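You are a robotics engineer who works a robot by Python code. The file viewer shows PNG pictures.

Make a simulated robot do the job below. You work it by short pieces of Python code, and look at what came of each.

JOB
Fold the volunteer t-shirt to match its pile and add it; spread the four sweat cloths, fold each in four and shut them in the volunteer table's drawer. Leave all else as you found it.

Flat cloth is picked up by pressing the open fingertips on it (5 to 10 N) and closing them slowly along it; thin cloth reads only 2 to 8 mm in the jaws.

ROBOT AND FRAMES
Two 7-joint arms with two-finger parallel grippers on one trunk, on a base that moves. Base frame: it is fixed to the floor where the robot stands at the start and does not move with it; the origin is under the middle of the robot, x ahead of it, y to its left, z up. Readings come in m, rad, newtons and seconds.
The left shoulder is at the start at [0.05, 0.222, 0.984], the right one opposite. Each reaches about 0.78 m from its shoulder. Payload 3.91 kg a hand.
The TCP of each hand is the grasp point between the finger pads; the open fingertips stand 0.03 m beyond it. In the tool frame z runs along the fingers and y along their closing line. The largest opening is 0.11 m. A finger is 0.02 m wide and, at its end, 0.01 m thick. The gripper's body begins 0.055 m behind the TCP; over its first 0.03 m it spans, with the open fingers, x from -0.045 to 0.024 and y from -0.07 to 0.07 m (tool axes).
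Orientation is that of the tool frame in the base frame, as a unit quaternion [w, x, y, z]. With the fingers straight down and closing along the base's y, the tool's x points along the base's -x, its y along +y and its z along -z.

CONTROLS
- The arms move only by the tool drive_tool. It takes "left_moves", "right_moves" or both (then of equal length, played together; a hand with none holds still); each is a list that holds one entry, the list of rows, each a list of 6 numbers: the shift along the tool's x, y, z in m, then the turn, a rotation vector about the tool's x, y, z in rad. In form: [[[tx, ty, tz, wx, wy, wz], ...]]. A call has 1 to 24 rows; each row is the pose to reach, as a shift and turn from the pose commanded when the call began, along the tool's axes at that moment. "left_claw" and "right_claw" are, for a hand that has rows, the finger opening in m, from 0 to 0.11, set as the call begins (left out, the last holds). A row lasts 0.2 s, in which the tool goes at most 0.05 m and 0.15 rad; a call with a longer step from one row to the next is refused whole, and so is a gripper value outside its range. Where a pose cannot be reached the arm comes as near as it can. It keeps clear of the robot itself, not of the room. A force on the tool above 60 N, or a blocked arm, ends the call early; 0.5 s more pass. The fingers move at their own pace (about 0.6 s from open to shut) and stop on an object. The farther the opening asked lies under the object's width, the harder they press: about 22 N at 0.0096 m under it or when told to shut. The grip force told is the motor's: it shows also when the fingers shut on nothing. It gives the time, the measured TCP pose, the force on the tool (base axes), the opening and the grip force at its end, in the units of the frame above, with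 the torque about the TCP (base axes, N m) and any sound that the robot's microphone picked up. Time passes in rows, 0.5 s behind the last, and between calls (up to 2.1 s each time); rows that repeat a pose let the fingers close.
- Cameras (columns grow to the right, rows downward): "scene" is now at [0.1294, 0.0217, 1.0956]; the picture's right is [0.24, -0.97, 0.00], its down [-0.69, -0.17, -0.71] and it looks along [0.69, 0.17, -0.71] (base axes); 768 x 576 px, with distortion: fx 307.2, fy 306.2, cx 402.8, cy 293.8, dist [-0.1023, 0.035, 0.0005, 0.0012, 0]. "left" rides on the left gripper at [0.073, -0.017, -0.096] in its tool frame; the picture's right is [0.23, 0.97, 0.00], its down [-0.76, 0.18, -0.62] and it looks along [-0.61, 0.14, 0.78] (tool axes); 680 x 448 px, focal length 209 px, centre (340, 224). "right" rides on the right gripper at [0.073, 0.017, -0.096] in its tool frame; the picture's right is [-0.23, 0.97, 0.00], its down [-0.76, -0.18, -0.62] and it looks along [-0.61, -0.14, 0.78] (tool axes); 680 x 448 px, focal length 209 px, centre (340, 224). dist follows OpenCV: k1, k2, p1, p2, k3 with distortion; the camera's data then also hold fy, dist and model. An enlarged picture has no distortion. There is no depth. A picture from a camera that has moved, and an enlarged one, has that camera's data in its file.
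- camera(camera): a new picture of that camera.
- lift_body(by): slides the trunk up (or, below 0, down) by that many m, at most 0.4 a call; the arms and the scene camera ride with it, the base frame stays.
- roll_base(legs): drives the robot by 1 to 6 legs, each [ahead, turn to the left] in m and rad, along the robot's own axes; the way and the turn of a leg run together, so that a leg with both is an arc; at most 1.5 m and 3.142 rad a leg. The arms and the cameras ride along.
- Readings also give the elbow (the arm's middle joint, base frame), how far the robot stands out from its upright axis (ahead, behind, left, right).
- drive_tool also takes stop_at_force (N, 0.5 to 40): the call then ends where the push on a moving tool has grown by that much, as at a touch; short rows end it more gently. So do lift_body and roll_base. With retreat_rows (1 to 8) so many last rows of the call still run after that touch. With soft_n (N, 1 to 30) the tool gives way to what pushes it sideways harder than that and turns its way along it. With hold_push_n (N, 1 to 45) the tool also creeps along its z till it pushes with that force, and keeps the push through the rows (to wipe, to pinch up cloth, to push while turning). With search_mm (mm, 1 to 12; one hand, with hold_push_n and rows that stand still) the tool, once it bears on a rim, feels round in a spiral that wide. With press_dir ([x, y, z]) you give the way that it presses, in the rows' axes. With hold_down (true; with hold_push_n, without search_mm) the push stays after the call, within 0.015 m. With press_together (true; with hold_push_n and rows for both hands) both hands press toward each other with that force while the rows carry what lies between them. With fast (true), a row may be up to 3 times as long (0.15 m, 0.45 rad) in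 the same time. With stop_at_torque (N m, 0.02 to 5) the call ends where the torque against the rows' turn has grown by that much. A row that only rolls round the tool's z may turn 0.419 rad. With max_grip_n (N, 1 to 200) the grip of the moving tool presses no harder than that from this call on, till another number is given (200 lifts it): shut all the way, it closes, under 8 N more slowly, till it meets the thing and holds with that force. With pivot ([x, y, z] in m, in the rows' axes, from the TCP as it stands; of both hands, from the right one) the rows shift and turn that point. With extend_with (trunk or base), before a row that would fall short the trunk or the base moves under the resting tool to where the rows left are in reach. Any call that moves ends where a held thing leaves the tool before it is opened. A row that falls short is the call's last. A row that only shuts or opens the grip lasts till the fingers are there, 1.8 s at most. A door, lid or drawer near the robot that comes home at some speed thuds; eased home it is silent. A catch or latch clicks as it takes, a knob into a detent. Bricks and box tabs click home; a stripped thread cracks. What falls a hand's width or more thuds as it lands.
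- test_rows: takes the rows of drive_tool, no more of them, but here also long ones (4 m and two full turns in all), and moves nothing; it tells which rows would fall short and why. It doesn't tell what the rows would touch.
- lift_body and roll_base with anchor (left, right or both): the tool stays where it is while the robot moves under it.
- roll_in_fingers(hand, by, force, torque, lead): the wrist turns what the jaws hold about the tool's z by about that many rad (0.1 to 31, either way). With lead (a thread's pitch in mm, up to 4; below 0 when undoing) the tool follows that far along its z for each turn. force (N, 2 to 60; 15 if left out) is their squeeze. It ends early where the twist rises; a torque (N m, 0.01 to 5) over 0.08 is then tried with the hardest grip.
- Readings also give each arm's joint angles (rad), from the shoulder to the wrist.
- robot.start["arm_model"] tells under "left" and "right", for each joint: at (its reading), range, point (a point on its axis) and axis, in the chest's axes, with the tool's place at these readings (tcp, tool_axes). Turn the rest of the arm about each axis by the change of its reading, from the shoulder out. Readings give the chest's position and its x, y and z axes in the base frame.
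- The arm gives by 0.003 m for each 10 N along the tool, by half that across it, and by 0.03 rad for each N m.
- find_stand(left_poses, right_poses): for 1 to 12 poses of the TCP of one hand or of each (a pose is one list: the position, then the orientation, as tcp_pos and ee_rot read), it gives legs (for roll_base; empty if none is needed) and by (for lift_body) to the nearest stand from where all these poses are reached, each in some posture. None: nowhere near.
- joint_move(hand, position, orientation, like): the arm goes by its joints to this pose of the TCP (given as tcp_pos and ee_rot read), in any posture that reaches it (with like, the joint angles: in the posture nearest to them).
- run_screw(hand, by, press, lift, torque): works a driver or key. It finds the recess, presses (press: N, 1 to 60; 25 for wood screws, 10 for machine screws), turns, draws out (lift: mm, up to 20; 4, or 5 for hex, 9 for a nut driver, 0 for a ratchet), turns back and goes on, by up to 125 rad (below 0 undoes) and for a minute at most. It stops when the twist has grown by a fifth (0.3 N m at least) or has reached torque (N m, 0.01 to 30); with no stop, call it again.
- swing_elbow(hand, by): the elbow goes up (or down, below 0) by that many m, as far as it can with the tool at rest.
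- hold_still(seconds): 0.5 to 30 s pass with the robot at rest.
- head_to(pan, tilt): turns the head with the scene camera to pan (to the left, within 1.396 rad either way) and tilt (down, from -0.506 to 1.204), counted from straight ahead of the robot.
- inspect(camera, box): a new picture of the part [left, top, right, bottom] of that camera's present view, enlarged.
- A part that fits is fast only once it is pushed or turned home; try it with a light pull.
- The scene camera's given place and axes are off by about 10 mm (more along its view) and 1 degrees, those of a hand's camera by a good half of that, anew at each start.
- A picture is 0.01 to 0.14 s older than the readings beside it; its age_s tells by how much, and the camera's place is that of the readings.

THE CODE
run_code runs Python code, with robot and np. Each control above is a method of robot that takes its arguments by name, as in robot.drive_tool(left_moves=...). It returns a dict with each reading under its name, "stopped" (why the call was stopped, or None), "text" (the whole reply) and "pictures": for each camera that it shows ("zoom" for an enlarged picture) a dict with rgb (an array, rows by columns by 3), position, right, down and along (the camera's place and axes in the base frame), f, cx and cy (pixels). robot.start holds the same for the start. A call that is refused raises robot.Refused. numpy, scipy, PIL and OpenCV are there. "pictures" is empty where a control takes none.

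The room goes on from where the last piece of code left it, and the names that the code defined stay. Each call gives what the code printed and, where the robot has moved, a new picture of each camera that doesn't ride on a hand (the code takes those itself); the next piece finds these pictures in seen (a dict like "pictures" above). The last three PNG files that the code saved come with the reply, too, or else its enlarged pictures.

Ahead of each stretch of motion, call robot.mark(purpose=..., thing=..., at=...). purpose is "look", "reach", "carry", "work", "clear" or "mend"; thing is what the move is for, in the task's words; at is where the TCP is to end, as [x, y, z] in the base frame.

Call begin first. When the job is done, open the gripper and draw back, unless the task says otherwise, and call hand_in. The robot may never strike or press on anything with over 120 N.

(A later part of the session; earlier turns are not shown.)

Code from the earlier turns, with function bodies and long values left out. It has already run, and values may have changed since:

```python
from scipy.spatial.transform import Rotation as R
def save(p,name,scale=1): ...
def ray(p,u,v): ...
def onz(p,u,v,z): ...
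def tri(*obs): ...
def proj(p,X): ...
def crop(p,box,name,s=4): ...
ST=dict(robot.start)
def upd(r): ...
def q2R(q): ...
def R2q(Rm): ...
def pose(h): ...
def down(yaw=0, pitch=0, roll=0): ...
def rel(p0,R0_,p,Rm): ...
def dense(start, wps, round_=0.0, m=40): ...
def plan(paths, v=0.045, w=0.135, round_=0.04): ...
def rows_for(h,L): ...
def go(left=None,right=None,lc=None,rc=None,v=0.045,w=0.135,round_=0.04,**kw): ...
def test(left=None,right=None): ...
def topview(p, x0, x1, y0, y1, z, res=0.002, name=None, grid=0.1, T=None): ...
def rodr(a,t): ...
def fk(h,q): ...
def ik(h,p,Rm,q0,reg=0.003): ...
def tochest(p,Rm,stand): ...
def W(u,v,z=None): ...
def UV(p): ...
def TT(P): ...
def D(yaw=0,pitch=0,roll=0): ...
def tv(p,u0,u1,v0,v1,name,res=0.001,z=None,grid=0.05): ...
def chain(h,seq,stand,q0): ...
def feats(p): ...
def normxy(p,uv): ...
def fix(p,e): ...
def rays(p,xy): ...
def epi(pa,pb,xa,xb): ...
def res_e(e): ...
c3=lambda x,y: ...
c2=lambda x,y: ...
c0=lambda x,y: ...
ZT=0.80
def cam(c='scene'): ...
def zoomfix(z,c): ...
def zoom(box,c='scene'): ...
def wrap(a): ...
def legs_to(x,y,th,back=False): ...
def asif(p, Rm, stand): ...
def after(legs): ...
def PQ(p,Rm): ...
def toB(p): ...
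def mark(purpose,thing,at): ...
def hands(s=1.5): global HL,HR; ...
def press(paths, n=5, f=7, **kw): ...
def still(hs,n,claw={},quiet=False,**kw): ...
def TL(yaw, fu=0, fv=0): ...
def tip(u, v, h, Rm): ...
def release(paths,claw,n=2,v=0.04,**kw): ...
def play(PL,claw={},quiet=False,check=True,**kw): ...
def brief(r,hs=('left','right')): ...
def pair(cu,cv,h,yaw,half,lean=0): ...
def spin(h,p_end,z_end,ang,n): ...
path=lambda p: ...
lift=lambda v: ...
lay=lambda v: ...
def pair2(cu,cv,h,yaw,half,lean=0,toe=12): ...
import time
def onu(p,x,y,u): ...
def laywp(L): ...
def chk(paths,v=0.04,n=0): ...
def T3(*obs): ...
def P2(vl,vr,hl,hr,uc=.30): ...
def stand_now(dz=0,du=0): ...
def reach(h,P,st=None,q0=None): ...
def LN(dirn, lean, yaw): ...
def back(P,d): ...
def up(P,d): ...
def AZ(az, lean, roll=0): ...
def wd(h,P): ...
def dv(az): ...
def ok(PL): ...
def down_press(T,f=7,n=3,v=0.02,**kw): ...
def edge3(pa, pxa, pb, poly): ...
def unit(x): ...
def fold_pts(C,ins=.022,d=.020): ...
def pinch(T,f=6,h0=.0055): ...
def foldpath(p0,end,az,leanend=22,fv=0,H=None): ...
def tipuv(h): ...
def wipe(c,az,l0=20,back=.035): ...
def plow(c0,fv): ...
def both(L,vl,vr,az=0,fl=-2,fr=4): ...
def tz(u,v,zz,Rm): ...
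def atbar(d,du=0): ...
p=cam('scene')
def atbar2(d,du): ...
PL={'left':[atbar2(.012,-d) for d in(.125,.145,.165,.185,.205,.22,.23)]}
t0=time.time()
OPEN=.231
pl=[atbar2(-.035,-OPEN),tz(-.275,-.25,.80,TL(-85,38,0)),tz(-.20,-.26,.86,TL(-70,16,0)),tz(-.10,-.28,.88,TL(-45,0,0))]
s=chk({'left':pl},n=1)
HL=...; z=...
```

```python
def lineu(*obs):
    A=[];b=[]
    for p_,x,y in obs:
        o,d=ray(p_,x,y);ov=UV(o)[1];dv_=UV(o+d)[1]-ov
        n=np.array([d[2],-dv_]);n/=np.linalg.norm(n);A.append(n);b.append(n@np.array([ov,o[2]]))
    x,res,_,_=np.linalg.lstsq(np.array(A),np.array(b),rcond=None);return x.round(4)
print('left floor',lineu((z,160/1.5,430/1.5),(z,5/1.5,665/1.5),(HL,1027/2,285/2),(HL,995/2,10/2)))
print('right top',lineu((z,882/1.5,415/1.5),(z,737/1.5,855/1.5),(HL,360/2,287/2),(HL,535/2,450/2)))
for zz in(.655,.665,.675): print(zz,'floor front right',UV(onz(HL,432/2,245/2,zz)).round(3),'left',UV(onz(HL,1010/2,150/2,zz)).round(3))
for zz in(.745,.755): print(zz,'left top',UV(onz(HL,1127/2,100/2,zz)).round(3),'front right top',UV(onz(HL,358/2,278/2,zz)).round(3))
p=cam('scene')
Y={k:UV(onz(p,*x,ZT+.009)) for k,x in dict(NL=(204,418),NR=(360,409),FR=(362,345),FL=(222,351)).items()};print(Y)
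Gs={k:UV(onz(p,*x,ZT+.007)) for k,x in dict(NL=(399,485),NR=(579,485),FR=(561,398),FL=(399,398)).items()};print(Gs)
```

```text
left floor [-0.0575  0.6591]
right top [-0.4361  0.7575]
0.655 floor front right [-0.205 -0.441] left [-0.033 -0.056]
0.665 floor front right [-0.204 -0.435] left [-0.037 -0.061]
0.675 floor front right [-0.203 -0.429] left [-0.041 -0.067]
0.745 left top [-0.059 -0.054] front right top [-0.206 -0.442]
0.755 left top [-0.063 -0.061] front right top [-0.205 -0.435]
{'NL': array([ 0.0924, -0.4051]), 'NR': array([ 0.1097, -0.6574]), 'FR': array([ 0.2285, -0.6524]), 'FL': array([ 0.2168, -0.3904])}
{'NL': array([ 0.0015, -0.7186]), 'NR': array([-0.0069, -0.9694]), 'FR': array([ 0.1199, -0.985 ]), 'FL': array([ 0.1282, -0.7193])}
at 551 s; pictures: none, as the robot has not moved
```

```python
t0=time.time()
c=np.array([.162,-.528]);R2=TL(3,0,0)
pl=[tip(.03,-.38,.085,TL(-25,0,0)),tip(c[0]-.015,c[1]+.015,.06,R2),tip(*c,.03,R2)]
s=chk({'left':pl});print(s)
if s.startswith('ok'):
    mark('reach','sweat cloth (yellow)',tip(*c,.008,R2)[0])
    r=go(left=pl,lc=0.06,v=0.04)
    r=pinch({'left':(c,R2)},f=9,h0=.0075)
    HL=cam('left');save(HL,'l.png',1.6)
    z=zoom([170,300,400,440]);save(z,'z.png',1.2)
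print(time.time()-t0)
```

```text
left hand would fall short: row 3, 4, 5, 6, 7, 8, 9, 10 (row 3: joint 2, 5 at its end (1 is at the shoulder); short by 0.009 m and 0.017 rad; another posture of the arm r
0.10436797142028809
at 551 s; pictures: scene
```

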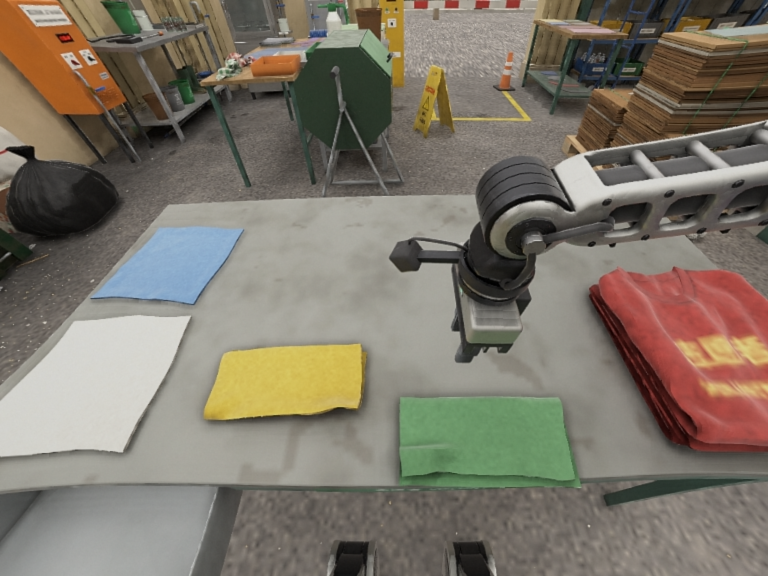

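```python
def jpath(h,q0,q1,n=12):
    x,y,th,zc=stand_now();Rz=R.from_euler('z',th);out=[]
    for s in np.linspace(0,1,n):
        a,B,pts=fk(h,np.array(q0)*(1-s)+np.array(q1)*s)
        P=Rz.apply(a)+[x,y,zc];M=Rz.as_matrix()@B
        cs=[P+M@np.array(k) for k in[(0,0,.03),(0,.07,-.055),(0,-.07,-.055),(.09,-.017,-.096),(-.05,0,-.08)]]
        el=Rz.apply(pts[3])+[x,y,zc]
        out.append((UV(cs[0]).round(3).tolist(),round(cs[0][2]-ZT,3),round(min(k[2] for k in cs[1:])-ZT,3),'lean',round(np.degrees(np.arccos(-M[2,2]))),'elbow',UV(el).round(2).tolist(),round(el[2],2)))
    return out
P=tip(c[0]-.01,c[1]+.01,.075,R2)
q1,e,er=reach('left',P,None,np.array([1.26,1.13,-1.7,1.87,1.33,-1.2,.8]));print(q1.round(2),e,er)
for o in jpath('left',ST['left_joint angles'],q1): print(o)
for mid in([tip(-.05,-.22,.08,TL(-40,0,8)),tip(.06,-.25,.08,TL(-30,0,0))],[tip(.0,-.27,.08,TL(-45,-12,0))],[tip(-.02,-.26,.08,TL(-45,0,18)),tip(.1,-.33,.08,TL(-30,0,10))],[tip(.08,-.28,.08,TL(-45,-5,0))]):
    print(chk({'left':mid+[tip(c[0]-.015,c[1]+.015,.06,R2),tip(*c,.03,R2)]}))
```

```text
[ 1.33  1.01 -1.67  2.11  1.29 -1.38  1.2 ] 2.227709979877088e-05 0.00016949517381052256
code169:8: RuntimeWarning: invalid value encountered in arccos
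  out.append((UV(cs[0]).round(3).tolist(),round(cs[0][2]-ZT,3),round(min(k[2] for k in cs[1:])-ZT,3),'lean',round(np.degrees(np.arccos(-M[2,2]))),'elbow',UV(el).round(2).tolist(),round(el[2],2)))
Traceback (most recent call last):
  File "code169", line 12, in <module>
    for o in jpath('left',ST['left_joint angles'],q1): print(o)
             ~~~~~^^^^^^^^^^^^^^^^^^^^^^^^^^^^^^^^^^^
  File "code169", line 8, in jpath
    out.append((UV(cs[0]).round(3).tolist(),round(cs[0][2]-ZT,3),round(min(k[2] for k in cs[1:])-ZT,3),'lean',round(np.degrees(np.arccos(-M[2,2]))),'elbow',UV(el).round(2).tolist(),round(el[2],2)))
                                                                                                              ~~~~~^^^^^^^^^^^^^^^^^^^^^^^^^^^^^^^^
ValueError: cannot convert float NaN to integer
at 551 s; pictures: none, as the robot has not moved
```

```python
print(ST['clock'])
def jpath(h,q0,q1,n=12):
    x,y,th,zc=stand_now();Rz=R.from_euler('z',th);out=[]
    for s in np.linspace(0,1,n):
        a,B,pts=fk(h,np.array(q0)*(1-s)+np.array(q1)*s)
        P=Rz.apply(a)+[x,y,zc];M=Rz.as_matrix()@B
        cs=[P+M@np.array(k) for k in[(0,0,.03),(0,.07,-.055),(0,-.07,-.055),(.09,-.017,-.096),(-.05,0,-.08)]]
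        el=Rz.apply(pts[3])+[x,y,zc]
        out.append((UV(cs[0]).round(3).tolist(),round(float(cs[0][2]-ZT),3),round(float(min(k[2] for k in cs[1:])-ZT),3),'lean',round(float(np.degrees(np.arccos(np.clip(-M[2,2],-1,1))))),'elbow',UV(el).round(2).tolist(),round(float(el[2]),2)))
    return out
c=np.array([.162,-.528]);R2=TL(3,0,0)
P=tip(c[0]-.01,c[1]+.01,.075,R2)
q1,e,er=reach('left',P,None,np.array([1.26,1.13,-1.7,1.87,1.33,-1.2,.8]));print(q1.round(2),e,er)
for o in jpath('left',ST['left_joint angles'],q1): print(o)
for mid in([tip(-.05,-.22,.08,TL(-40,0,8)),tip(.06,-.25,.08,TL(-30,0,0))],[tip(.0,-.27,.08,TL(-45,-12,0))],[tip(-.02,-.26,.08,TL(-45,0,18)),tip(.1,-.33,.08,TL(-30,0,10))],[tip(.08,-.28,.08,TL(-45,-5,0))]):
    print(chk({'left':mid+[tip(c[0]-.015,c[1]+.015,.06,R2),tip(*c,.03,R2)]}))
```

```text
551.2
[ 1.33  1.01 -1.67  2.11  1.29 -1.38  1.2 ] 2.227709979877088e-05 0.00016949517381052256
([-0.102, -0.278], 0.079, 0.164, 'lean', 1, 'elbow', [-0.06, -0.29], 1.38)
([-0.101, -0.309], 0.062, 0.139, 'lean', 7, 'elbow', [-0.1, -0.27], 1.37)
([-0.095, -0.343], 0.047, 0.113, 'lean', 14, 'elbow', [-0.13, -0.25], 1.34)
([-0.084, -0.378], 0.034, 0.089, 'lean', 21, 'elbow', [-0.15, -0.23], 1.31)
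([-0.07, -0.411], 0.024, 0.07, 'lean', 26, 'elbow', [-0.16, -0.22], 1.27)
([-0.052, -0.441], 0.018, 0.057, 'lean', 30, 'elbow', [-0.16, -0.21], 1.24)
([-0.03, -0.467], 0.015, 0.052, 'lean', 31, 'elbow', [-0.15, -0.21], 1.2)
([-0.004, -0.487], 0.015, 0.055, 'lean', 30, 'elbow', [-0.12, -0.21], 1.17)
([0.027, -0.501], 0.019, 0.066, 'lean', 26, 'elbow', [-0.09, -0.22], 1.15)
([0.064, -0.51], 0.029, 0.088, 'lean', 20, 'elbow', [-0.06, -0.23], 1.14)
([0.106, -0.516], 0.046, 0.119, 'lean', 11, 'elbow', [-0.02, -0.25], 1.14)
([0.152, -0.518], 0.075, 0.16, 'lean', 0, 'elbow', [0.02, -0.27], 1.16)
left hand would fall short: row 13 (row 13: joint 1, 2 at its end (1 is at the shoulder); short by 0.011 m and 0.0 rad; another posture of the arm reaches the last pose; 
left hand would fall short: row 11 (row 11: joint 1, 2 at its end (1 is at the shoulder); short by 0.011 m and 0.0 rad; another posture of the arm reaches the last pose; 
left hand would fall short: row 2, 3, 4, 5, 6, 7, 8, 9, 10, 11, 12 (row 2: joint 2, 5 at its end (1 is at the shoulder); short by 0.012 m and 0.052 rad; another posture o
left hand would fall short: row 12 (row 12: joint 1, 2 at its end (1 is at the shoulder); short by 0.011 m and 0.0 rad; another posture of the arm reaches the last pose;
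at 551 s; pictures: scene
```

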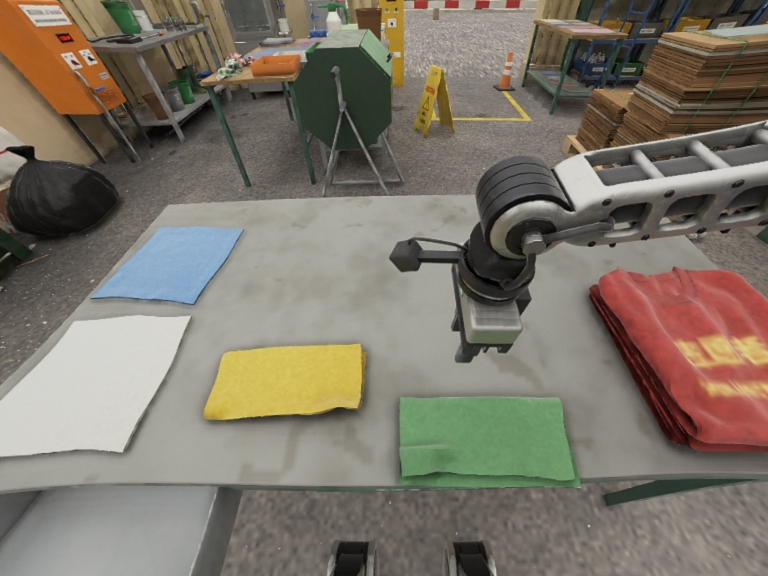

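```python
r=upd(robot.camera(camera='scene'));print(ST['clock'],np.round(ST['left_joint angles'],2))
for (u,v,h) in((.17,-.50,.15),(.19,-.48,.12),(.12,-.36,.12)):
    P=tip(u,v,h,R2)
    q1,e,er=reach('left',P,None,np.array([1.26,1.13,-1.7,1.87,1.33,-1.2,.8]))
    J=jpath('left',ST['left_joint angles'],q1,13)
    print((u,v,h),q1.round(2),'min tip h',min(o[1] for o in J),'min body',min(o[2] for o in J),[(o[0],o[1]) for o in J[3:10:2]])
```

```text
551.2 [-0.41  2.39 -1.18  2.38  2.18  0.14 -1.11]
(0.17, -0.5, 0.15) [ 1.49  1.06 -1.59  2.11  1.49 -1.52  1.11] min tip h 0.038 min body 0.076 [([-0.071, -0.368], 0.044), ([-0.034, -0.426], 0.038), ([0.012, -0.471], 0.045), ([0.068, -0.495], 0.068)]
(0.19, -0.48, 0.12) [ 1.43  1.07 -1.62  2.    1.44 -1.45  1.01] min tip h 0.023 min body 0.065 [([-0.073, -0.353], 0.04), ([-0.035, -0.405], 0.026), ([0.015, -0.446], 0.025), ([0.077, -0.471], 0.042)]
(0.12, -0.36, 0.12) [ 1.37  1.54 -1.59  2.14  1.45 -1.39  0.68] min tip h 0.054 min body 0.111 [([-0.077, -0.328], 0.061), ([-0.049, -0.356], 0.055), ([-0.013, -0.374], 0.055), ([0.033, -0.379], 0.066)]
at 551 s; pictures: none, as the robot has not moved
```

```python
t0=time.time()
P=tip(.12,-.36,.12,R2)
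q1,e,er=reach('left',P,None,np.array([1.26,1.13,-1.7,1.87,1.33,-1.2,.8]))
qq=P[1].as_quat();quat=[float(qq[3]),float(qq[0]),float(qq[1]),float(qq[2])]
mark('reach','sweat cloth (yellow)',tip(*c,.008,R2)[0])
r=upd(robot.joint_move(hand='left',position=[float(x) for x in P[0]],orientation=quat,like=[float(x) for x in q1]));brief(r,('left',))
pl=[tip(c[0]-.004,c[1]+.02,.06,R2),tip(*c,.03,R2)]
s=chk({'left':pl});print(s)
if s.startswith('ok') and not r['stopped']:
    r=go(left=pl,lc=0.06,v=0.04)
    r=pinch({'left':(c,R2)},f=9,h0=.0075)
HL=cam('left');save(HL,'l.png',1.6)
z=zoom([170,300,400,440]);save(z,'z.png',1.2)
print(time.time()-t0)
```

```text
t 555.1 stopped: None | base [-0.2058 -0.7291 -0.0118] chest z 1.2007
  left tip [ 0.1201 -0.3603] h 0.1199 F [-0.3, 1.3, 0.5] open 0.0296 grip 0.0 q [1.11, 1.54, -1.32, 2.13, 1.44, -1.39, 0.67]
ok 5
t 556.6 stopped: None | base [-0.2059 -0.7292 -0.0118] chest z 1.2018
  left tip [ 0.161  -0.5283] h 0.0292 F [-1.1, 0.7, 1.6] open 0.0597 grip 0.0 q [1.01, 0.93, -1.44, 2.0, 1.13, -1.42, 1.14]
t 557.4 stopped: None | base [-0.2058 -0.7291 -0.0118] chest z 1.2018
  left tip [ 0.1618 -0.5278] h 0.0085 F [-0.1, 0.3, 5.6] open 0.0597 grip 0.1 q [0.98, 0.91, -1.45, 1.95, 1.1, -1.39, 1.13]
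t 559.8 stopped: None | base [-0.2058 -0.7291 -0.0118] chest z 1.2018
  left tip [ 0.1625 -0.5281] h 0.0074 F [-1.3, 2.2, 9.6] open 0.0113 grip 22.2 q [0.97, 0.91, -1.45, 1.95, 1.09, -1.38, 1.13]
15.280543088912964
at 560 s; pictures: scene, l.png, z.png
```

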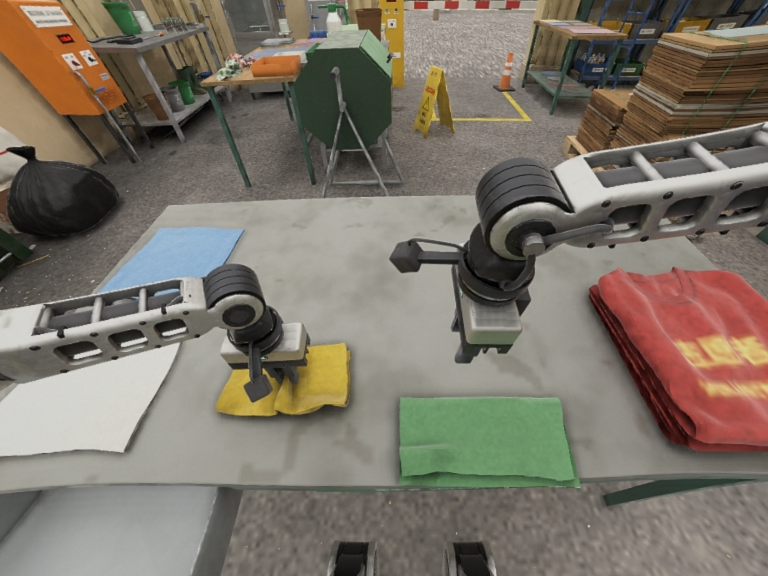

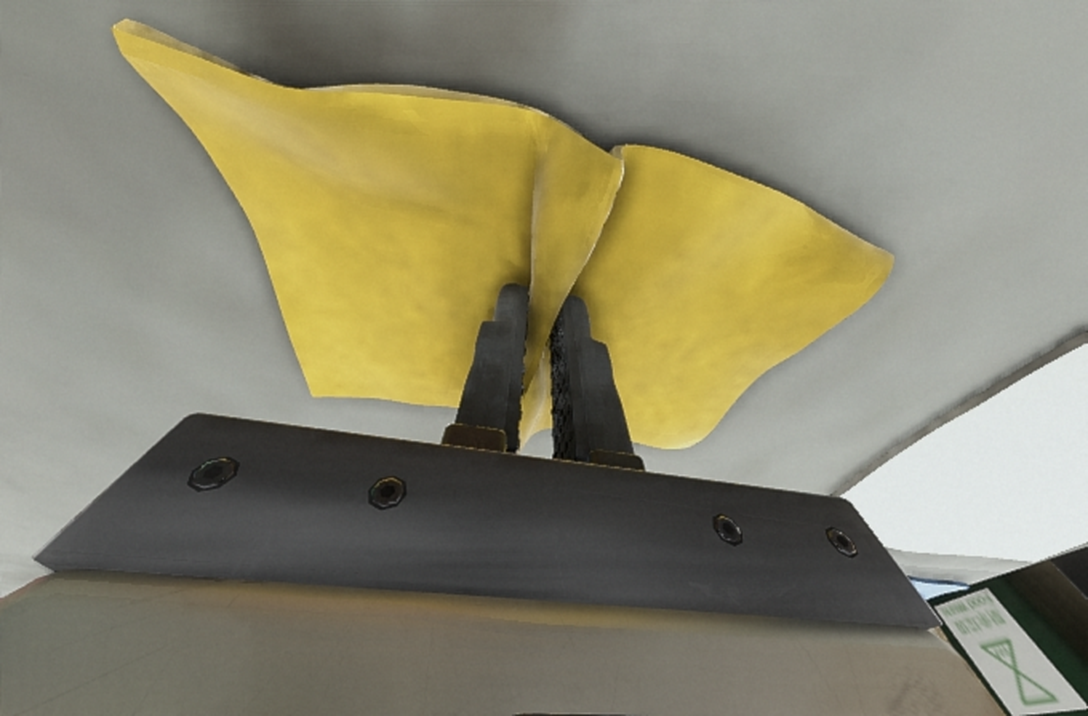

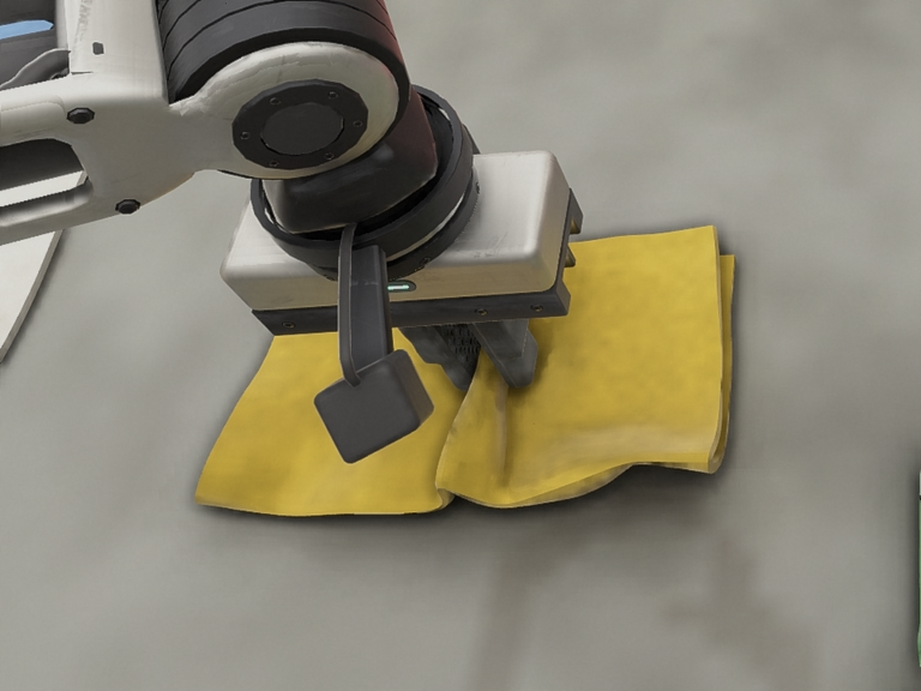

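```python
t0=time.time()
mark('work','sweat cloth (yellow)',tip(.17,-.48,.15,R2)[0])
r=go(left=[tip(*c,.11,R2),tip(.17,-.48,.15,TL(0,0,0))],v=0.03,round_=0.02)
HL=cam('left');save(HL,'l.png',1.4)
z=zoom([130,210,380,400]);save(z,'z.png',1.2)
ZF=.66
def drawer_path(side,base=0.0,ud=-.10):
    # side +1: left stack (drawn towards -v), -1: right stack (drawn towards +v)
    v0=-.088 if side>0 else -.408;L=lambda l:TL(0,0,side*l)
    zf=ZF+base
    return [tz(ud,v0-side*.02,zf+.15,L(14)),tz(ud,v0-side*.004,zf+.108,L(24)),tz(ud,v0-side*.045,zf+.068,L(26)),tz(ud,v0-side*.09,zf+.036,L(26)),tz(ud,v0-side*.118,zf+.023,L(26))]
way=[tip(.10,-.27,.15,TL(0,0,5)),tip(-.06,-.14,.145,TL(0,0,10)),tip(-.10,-.115,.10,TL(0,0,12))]
print(chk({'left':way+drawer_path(1)}))
print(time.time()-t0)
```

```text
t 561.6 stopped: None | base [-0.2058 -0.7292 -0.0118] chest z 1.2017
  left tip [ 0.1698 -0.4798] h 0.1477 F [0.1, -0.8, -1.5] open 0.0097 grip 22.1 q [1.19, 1.1, -1.24, 2.09, 1.42, -1.65, 0.96]
ok 19
14.379784107208252
at 564 s; pictures: scene, l.png, z.png
```

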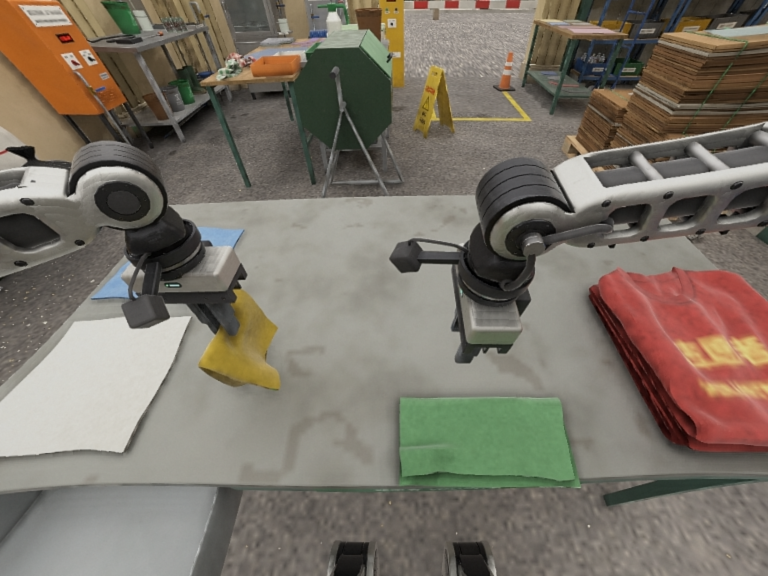

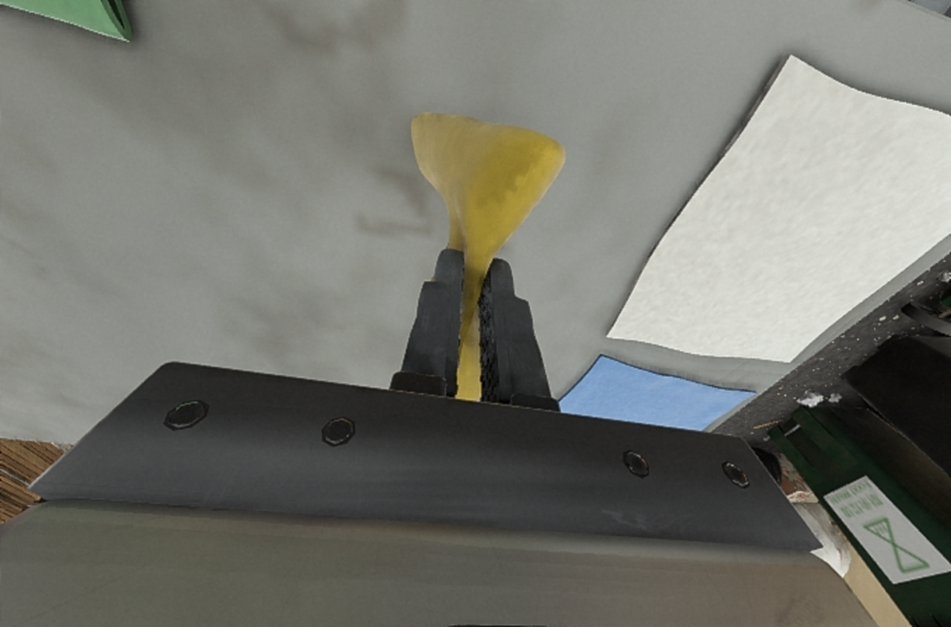

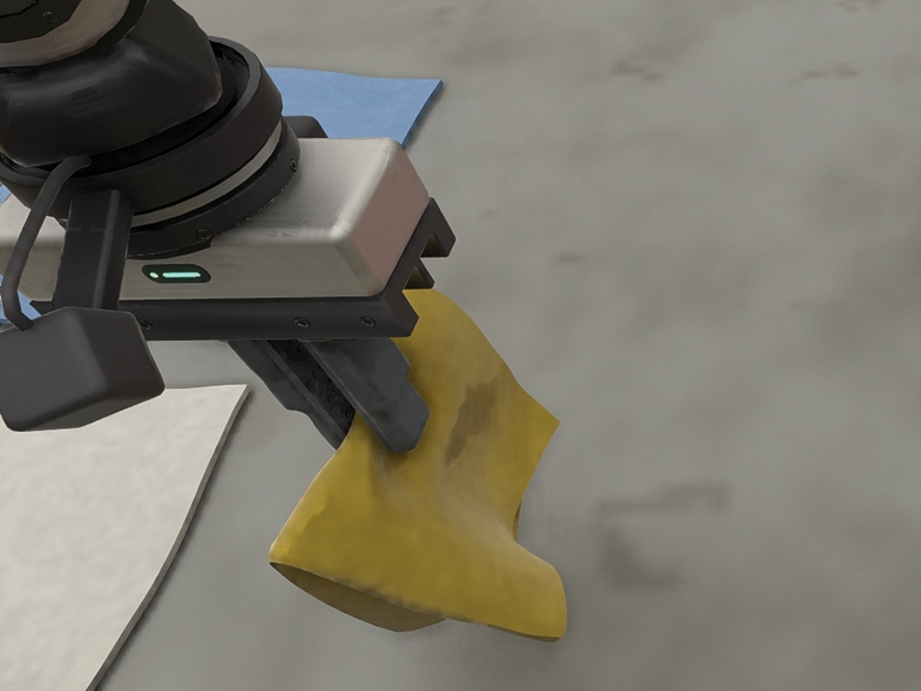

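```python
def drawerR(base=0.0,ud=-.105):
    L=lambda l:TL(0,0,-l);zf=ZF+base
    return [tz(ud,-.30,zf+.165,L(14)),tz(ud,-.385,zf+.135,L(24)),tz(ud,-.392,zf+.108,L(26)),tz(ud,-.35,zf+.068,L(26)),tz(ud,-.308,zf+.036,L(26)),tz(ud,-.282,zf+.024,L(26))]
def outR(base=0.0,ud=-.105):
    L=lambda l:TL(0,0,-l);zf=ZF+base
    return [tz(ud,-.272,zf+.042,L(20)),tz(ud,-.262,zf+.085,L(8)),tz(ud,-.24,ZT+.03,L(0))]
wayR=[tip(.10,-.30,.15,TL(0,0,0)),tip(-.06,-.23,.145,TL(0,0,-4)),tip(-.10,-.235,.10,TL(0,0,-8))]
cg=np.array([.062,-.848]);Rg=TL(-2,0,0)
toG=[tip(-.02,-.26,.07,TL(0,-4,0)),tip(.13,-.42,.07,TL(0,0,0)),tip(.11,-.78,.06,Rg),tip(*cg,.03,Rg)]
print(chk({'left':wayR+drawerR()}))
print(test(wayR+drawerR()+outR()+toG[:2]))
PL=plan({'left':wayR+drawerR()},v=.04);print([round(float(wd('left',P)),3) for P in PL['left']])
```

```text
ok 19
every row is in reach
[0.319, 0.314, 0.315, 0.321, 0.321, 0.313, 0.306, 0.305, 0.308, 0.314, 0.315, 0.311, 0.307, 0.303, 0.306, 0.34, 0.38, 0.419, 0.457]
at 565 s; pictures: scene
```

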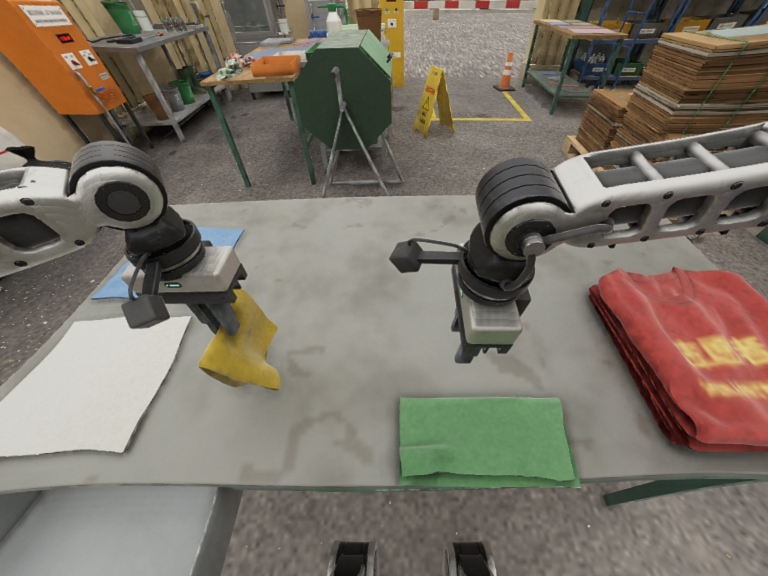

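```python
t0=time.time()
D1=drawerR()
mark('carry','sweat cloth (yellow)',D1[-1][0])
r=go(left=wayR+D1[:2],v=0.036)
HL=cam('left');save(HL,'l.png',1.5)
z=zoom([0,440,280,576]);save(z,'z.png',1.2)
print(time.time()-t0)
```

```text
t 568.5 stopped: None | base [-0.2057 -0.7292 -0.0118] chest z 1.2015
  left tip [-0.1034 -0.3833] h -0.0062 F [0.3, 1.1, 2.0] open 0.0097 grip 21.7 q [1.19, 2.0, -2.29, 2.2, 1.61, -0.58, -0.11]
18.290427923202515
at 570 s; pictures: scene, l.png, z.png
```

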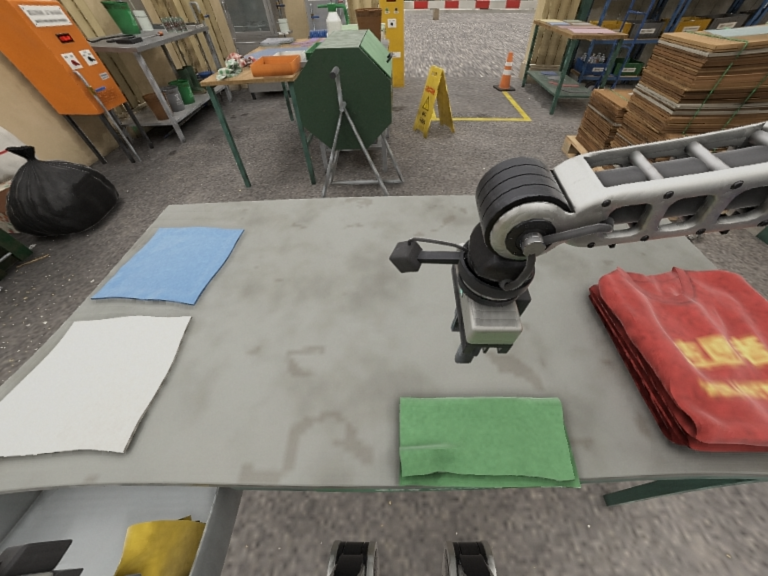

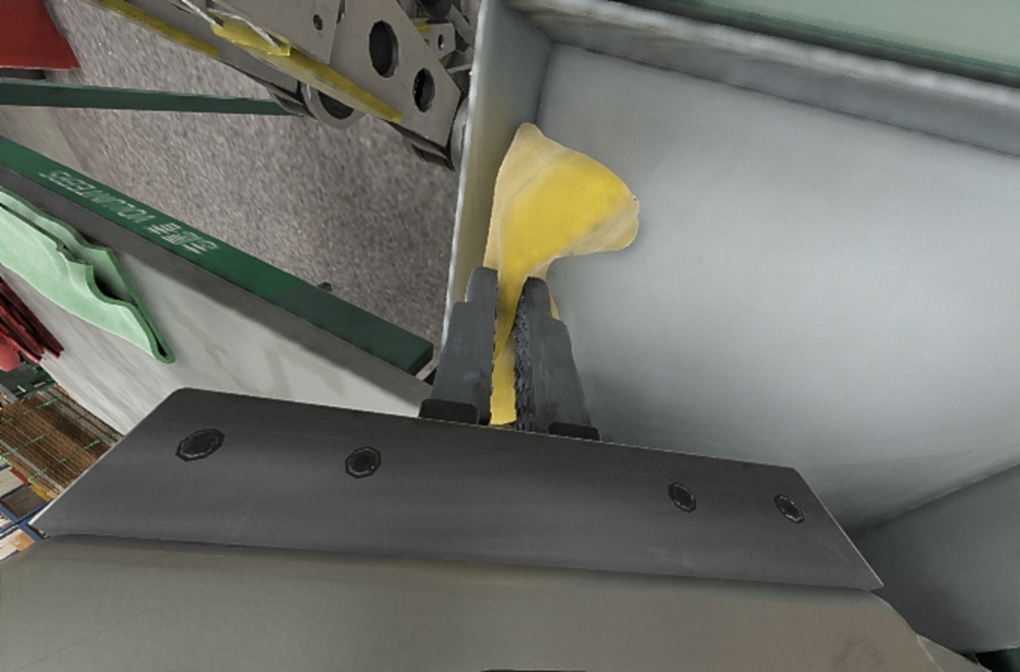

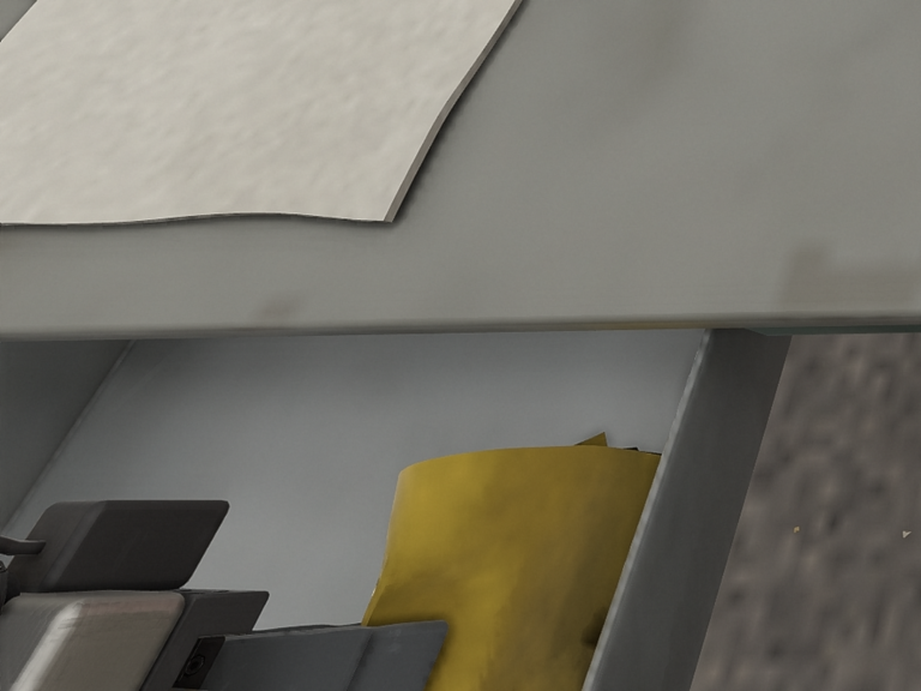

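```python
t0=time.time()
r=go(left=D1[2:],v=0.022,round_=0.015)
HL=cam('left');save(HL,'l.png',1.5)
z=zoom([0,440,280,576]);save(z,'z.png',1.2)
print(time.time()-t0)
```

```text
t 573.1 stopped: None | base [-0.2059 -0.7292 -0.0118] chest z 1.1865
  left tip [-0.1046 -0.2854] h -0.1102 F [1.3, -4.1, 19.7] open 0.0117 grip 22.1 q [0.98, 1.58, -2.39, 1.54, 2.88, -0.54, -1.26]
13.978794574737549
at 573 s; pictures: scene, l.png, z.png
```

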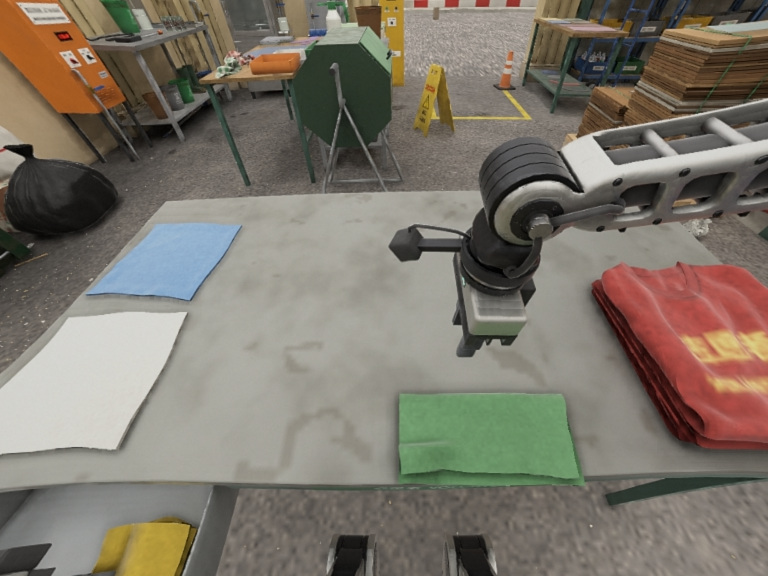

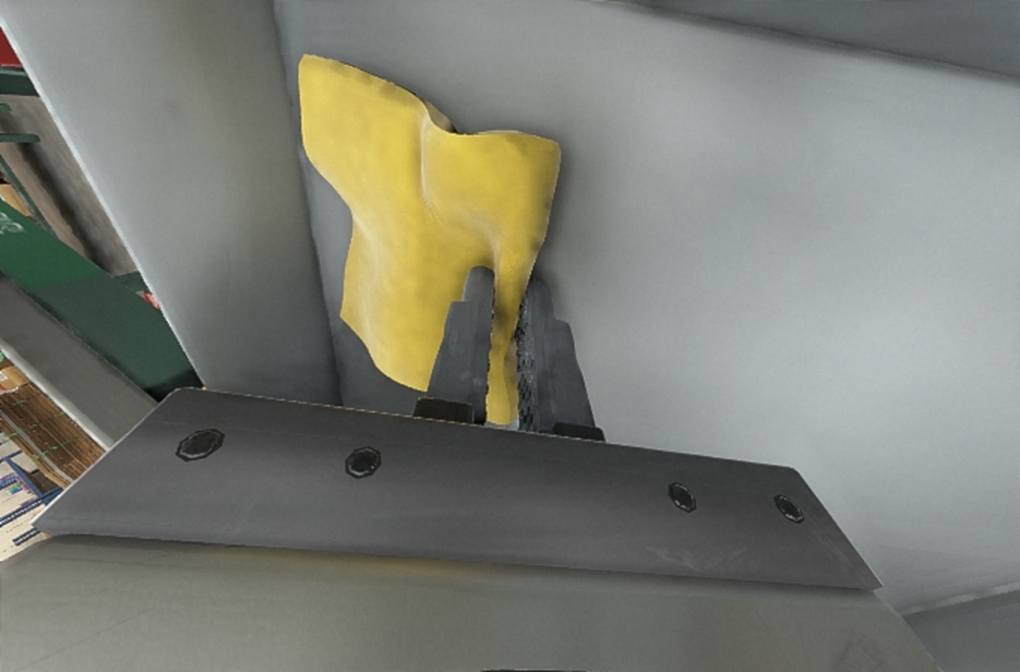

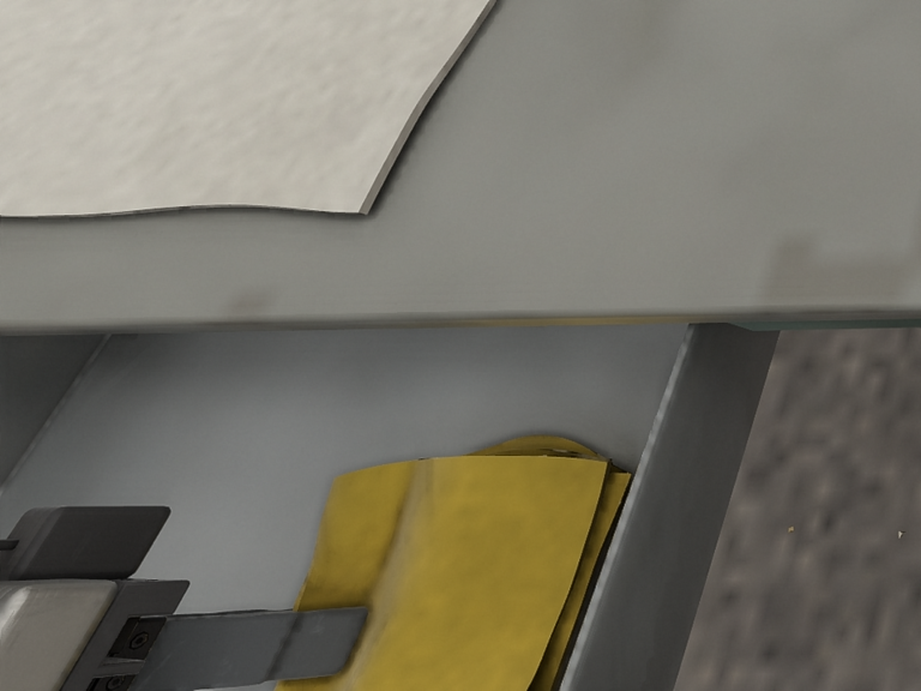

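```python
print(ST['left_torque'],ST['left_ft_force'],ST.get('left_mean force'))
zl=zoom([180,20,400,200],'left');save(zl,'zl.png',1.5)
z=zoom([80,495,220,576]);save(z,'z.png',1.4)
tv(HL,-0.22,0.0,-0.46,-0.2,'t.png',res=0.0004,z=0.678,grid=0.02)
```

```text
[-0.32, -0.02, -0.03] [1.3, -4.1, 19.7] [-0.46, 1.98, 9.28]
at 573 s; pictures: zl.png, z.png, t.png
```

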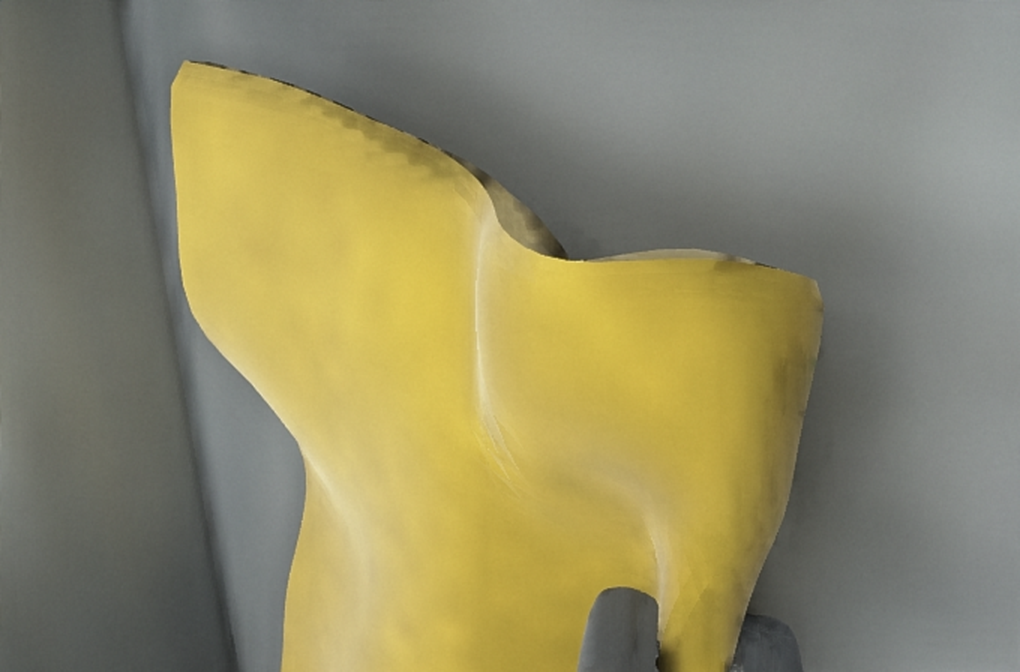

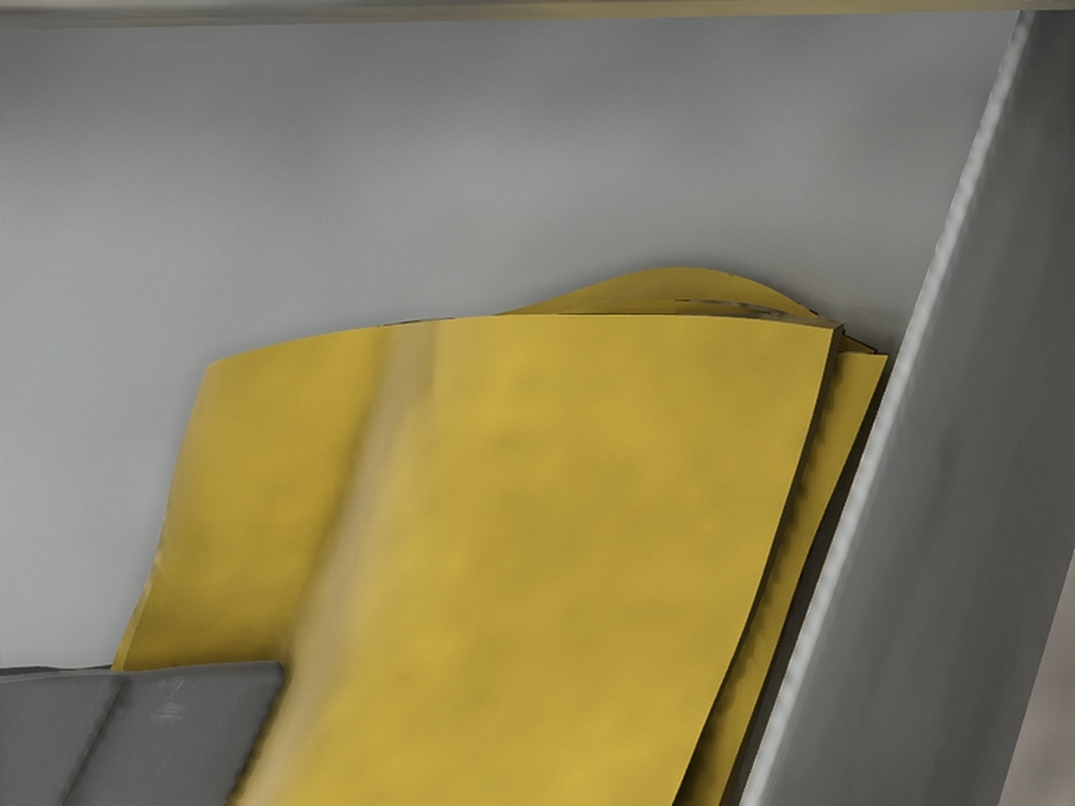

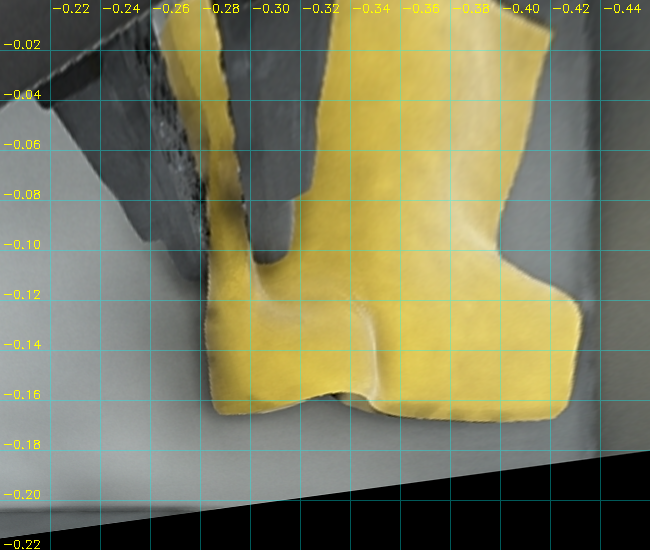

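```python
z2=zoom([0,440,280,576])
print('left floor',lineu((z2,107/1.2,338/1.2),(z2,3/1.2,490/1.2),(HL,910/1.5,610/1.5),(HL,1015/1.5,591/1.5)))
print('corner',T3((z,838/1.4,323/1.4),(HL,343/1.5,318/1.5)))
for zz in(.66,.67,.68): print(zz,UV(onz(HL,310/1.5,200/1.5,zz)).round(3),UV(onz(HL,850/1.5,47/1.5,zz)).round(3),UV(onz(HL,960/1.5,600/1.5,zz)).round(3),UV(onz(z2,55/1.2,415/1.2,zz)).round(3))
```

```text
left floor [-0.1343  0.7296]
corner (array([-0.043 , -0.3863, -0.099 ]), array([0.001, 0.001]))
0.66 [-0.084 -0.46 ] [-0.208 -0.217] [-0.041 -0.039] [-0.02  -0.059]
0.67 [-0.091 -0.445] [-0.206 -0.219] [-0.05  -0.053] [-0.021 -0.07 ]
0.68 [-0.097 -0.431] [-0.204 -0.221] [-0.06  -0.067] [-0.022 -0.081]
at 573 s; pictures: 865_zoom.png
```

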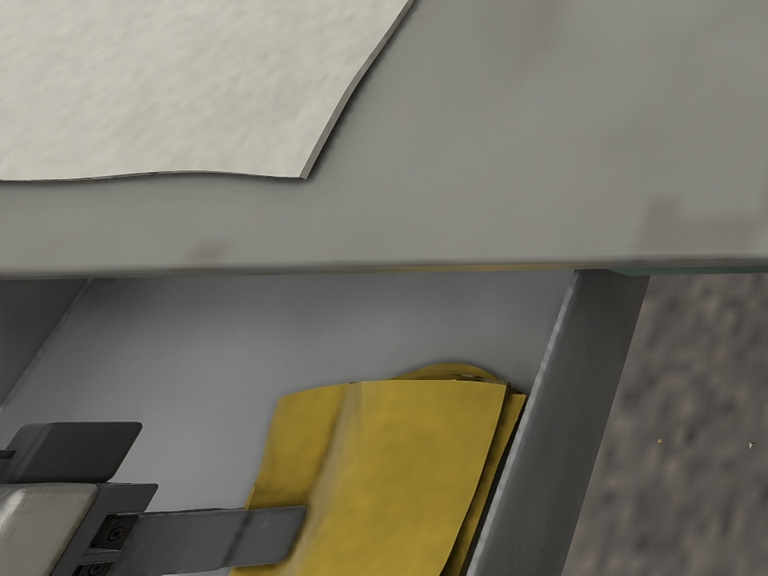

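```python
t0=time.time()
ZF=.677
r=go(left=[tz(-.105,-.28,ZF+.024,TL(0,0,-26))])
O=outR()
mark('clear','sweat cloth (yellow)',O[-1][0])
r=release({'left':O[:2]+[tz(-.105,-.25,ZT+.01,TL(0,0,0))]},0.035,n=1,v=0.025)
HL=cam('left');save(HL,'l.png',1.5)
z=zoom([60,485,240,576]);save(z,'z.png',1.4)
print(time.time()-t0)
```

```text
t 574.4 stopped: None | base [-0.2058 -0.7292 -0.0118] chest z 1.1864
  left tip [-0.1049 -0.2778] h -0.1027 F [1.7, 0.6, 6.5] open 0.009 grip 21.2 q [0.99, 1.64, -2.35, 1.6, 2.69, -0.5, -1.12]
t 576.9 stopped: None | base [-0.2057 -0.7292 -0.0118] chest z 1.1864
  left tip [-0.1044 -0.2501] h 0.0088 F [0.7, -0.2, 0.5] open 0.0351 grip 0.0 q [0.57, 2.08, -1.74, 2.18, 1.23, -0.45, 0.29]
14.886366605758667
at 577 s; pictures: scene, l.png, z.png
```

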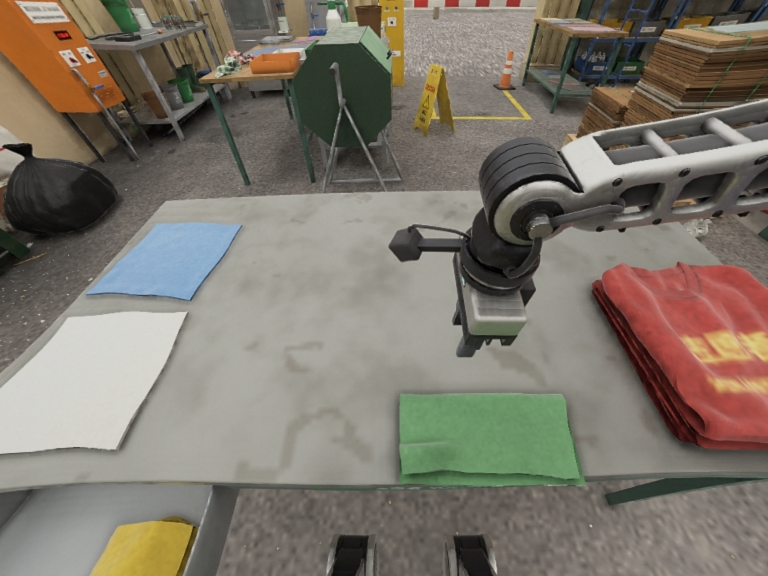

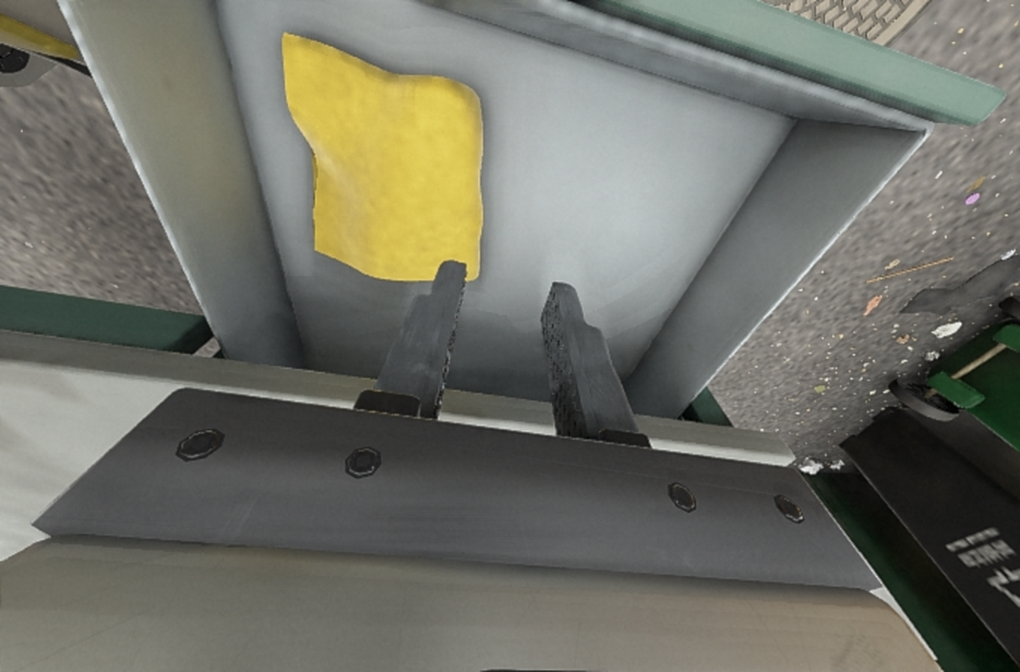

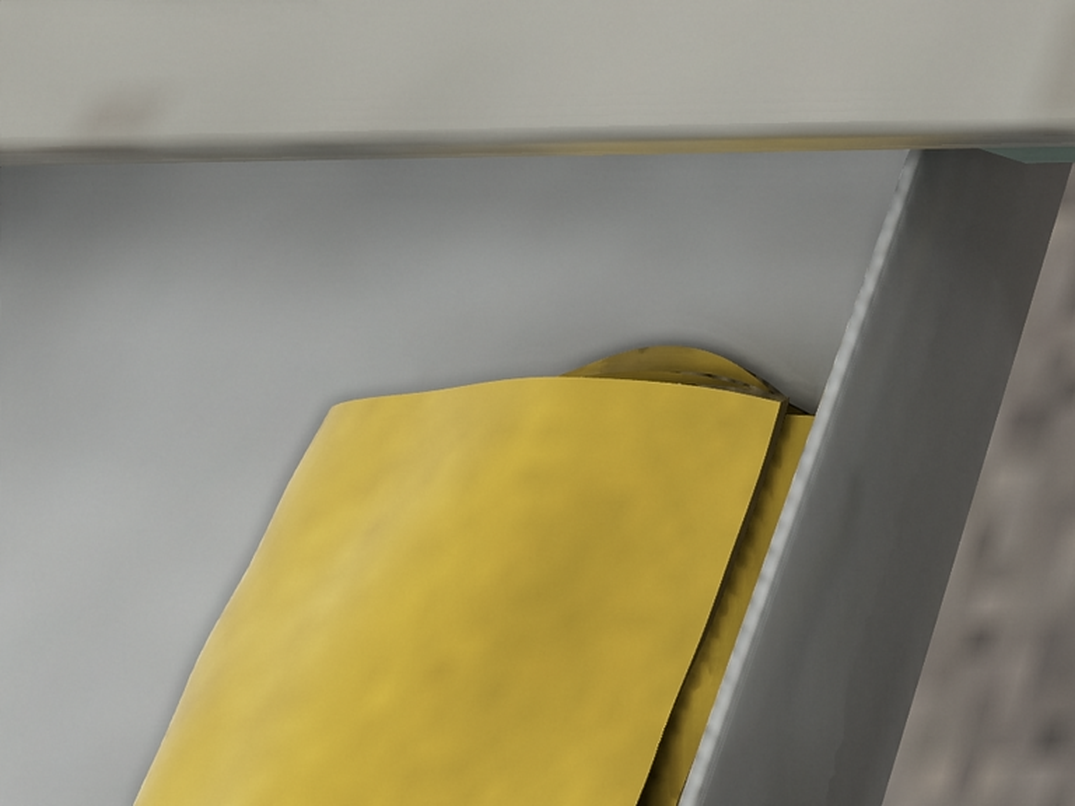

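```python
zl=zoom([150,5,400,200],'left');save(zl,'zl.png',1.6)
tv(HL,-0.22,0.0,-0.46,-0.2,'t.png',res=0.0004,z=0.695,grid=0.02)
z=zoom([140,505,210,555]);save(z,'z.png',1.3)
```

```text
at 577 s; pictures: zl.png, t.png, z.png
```

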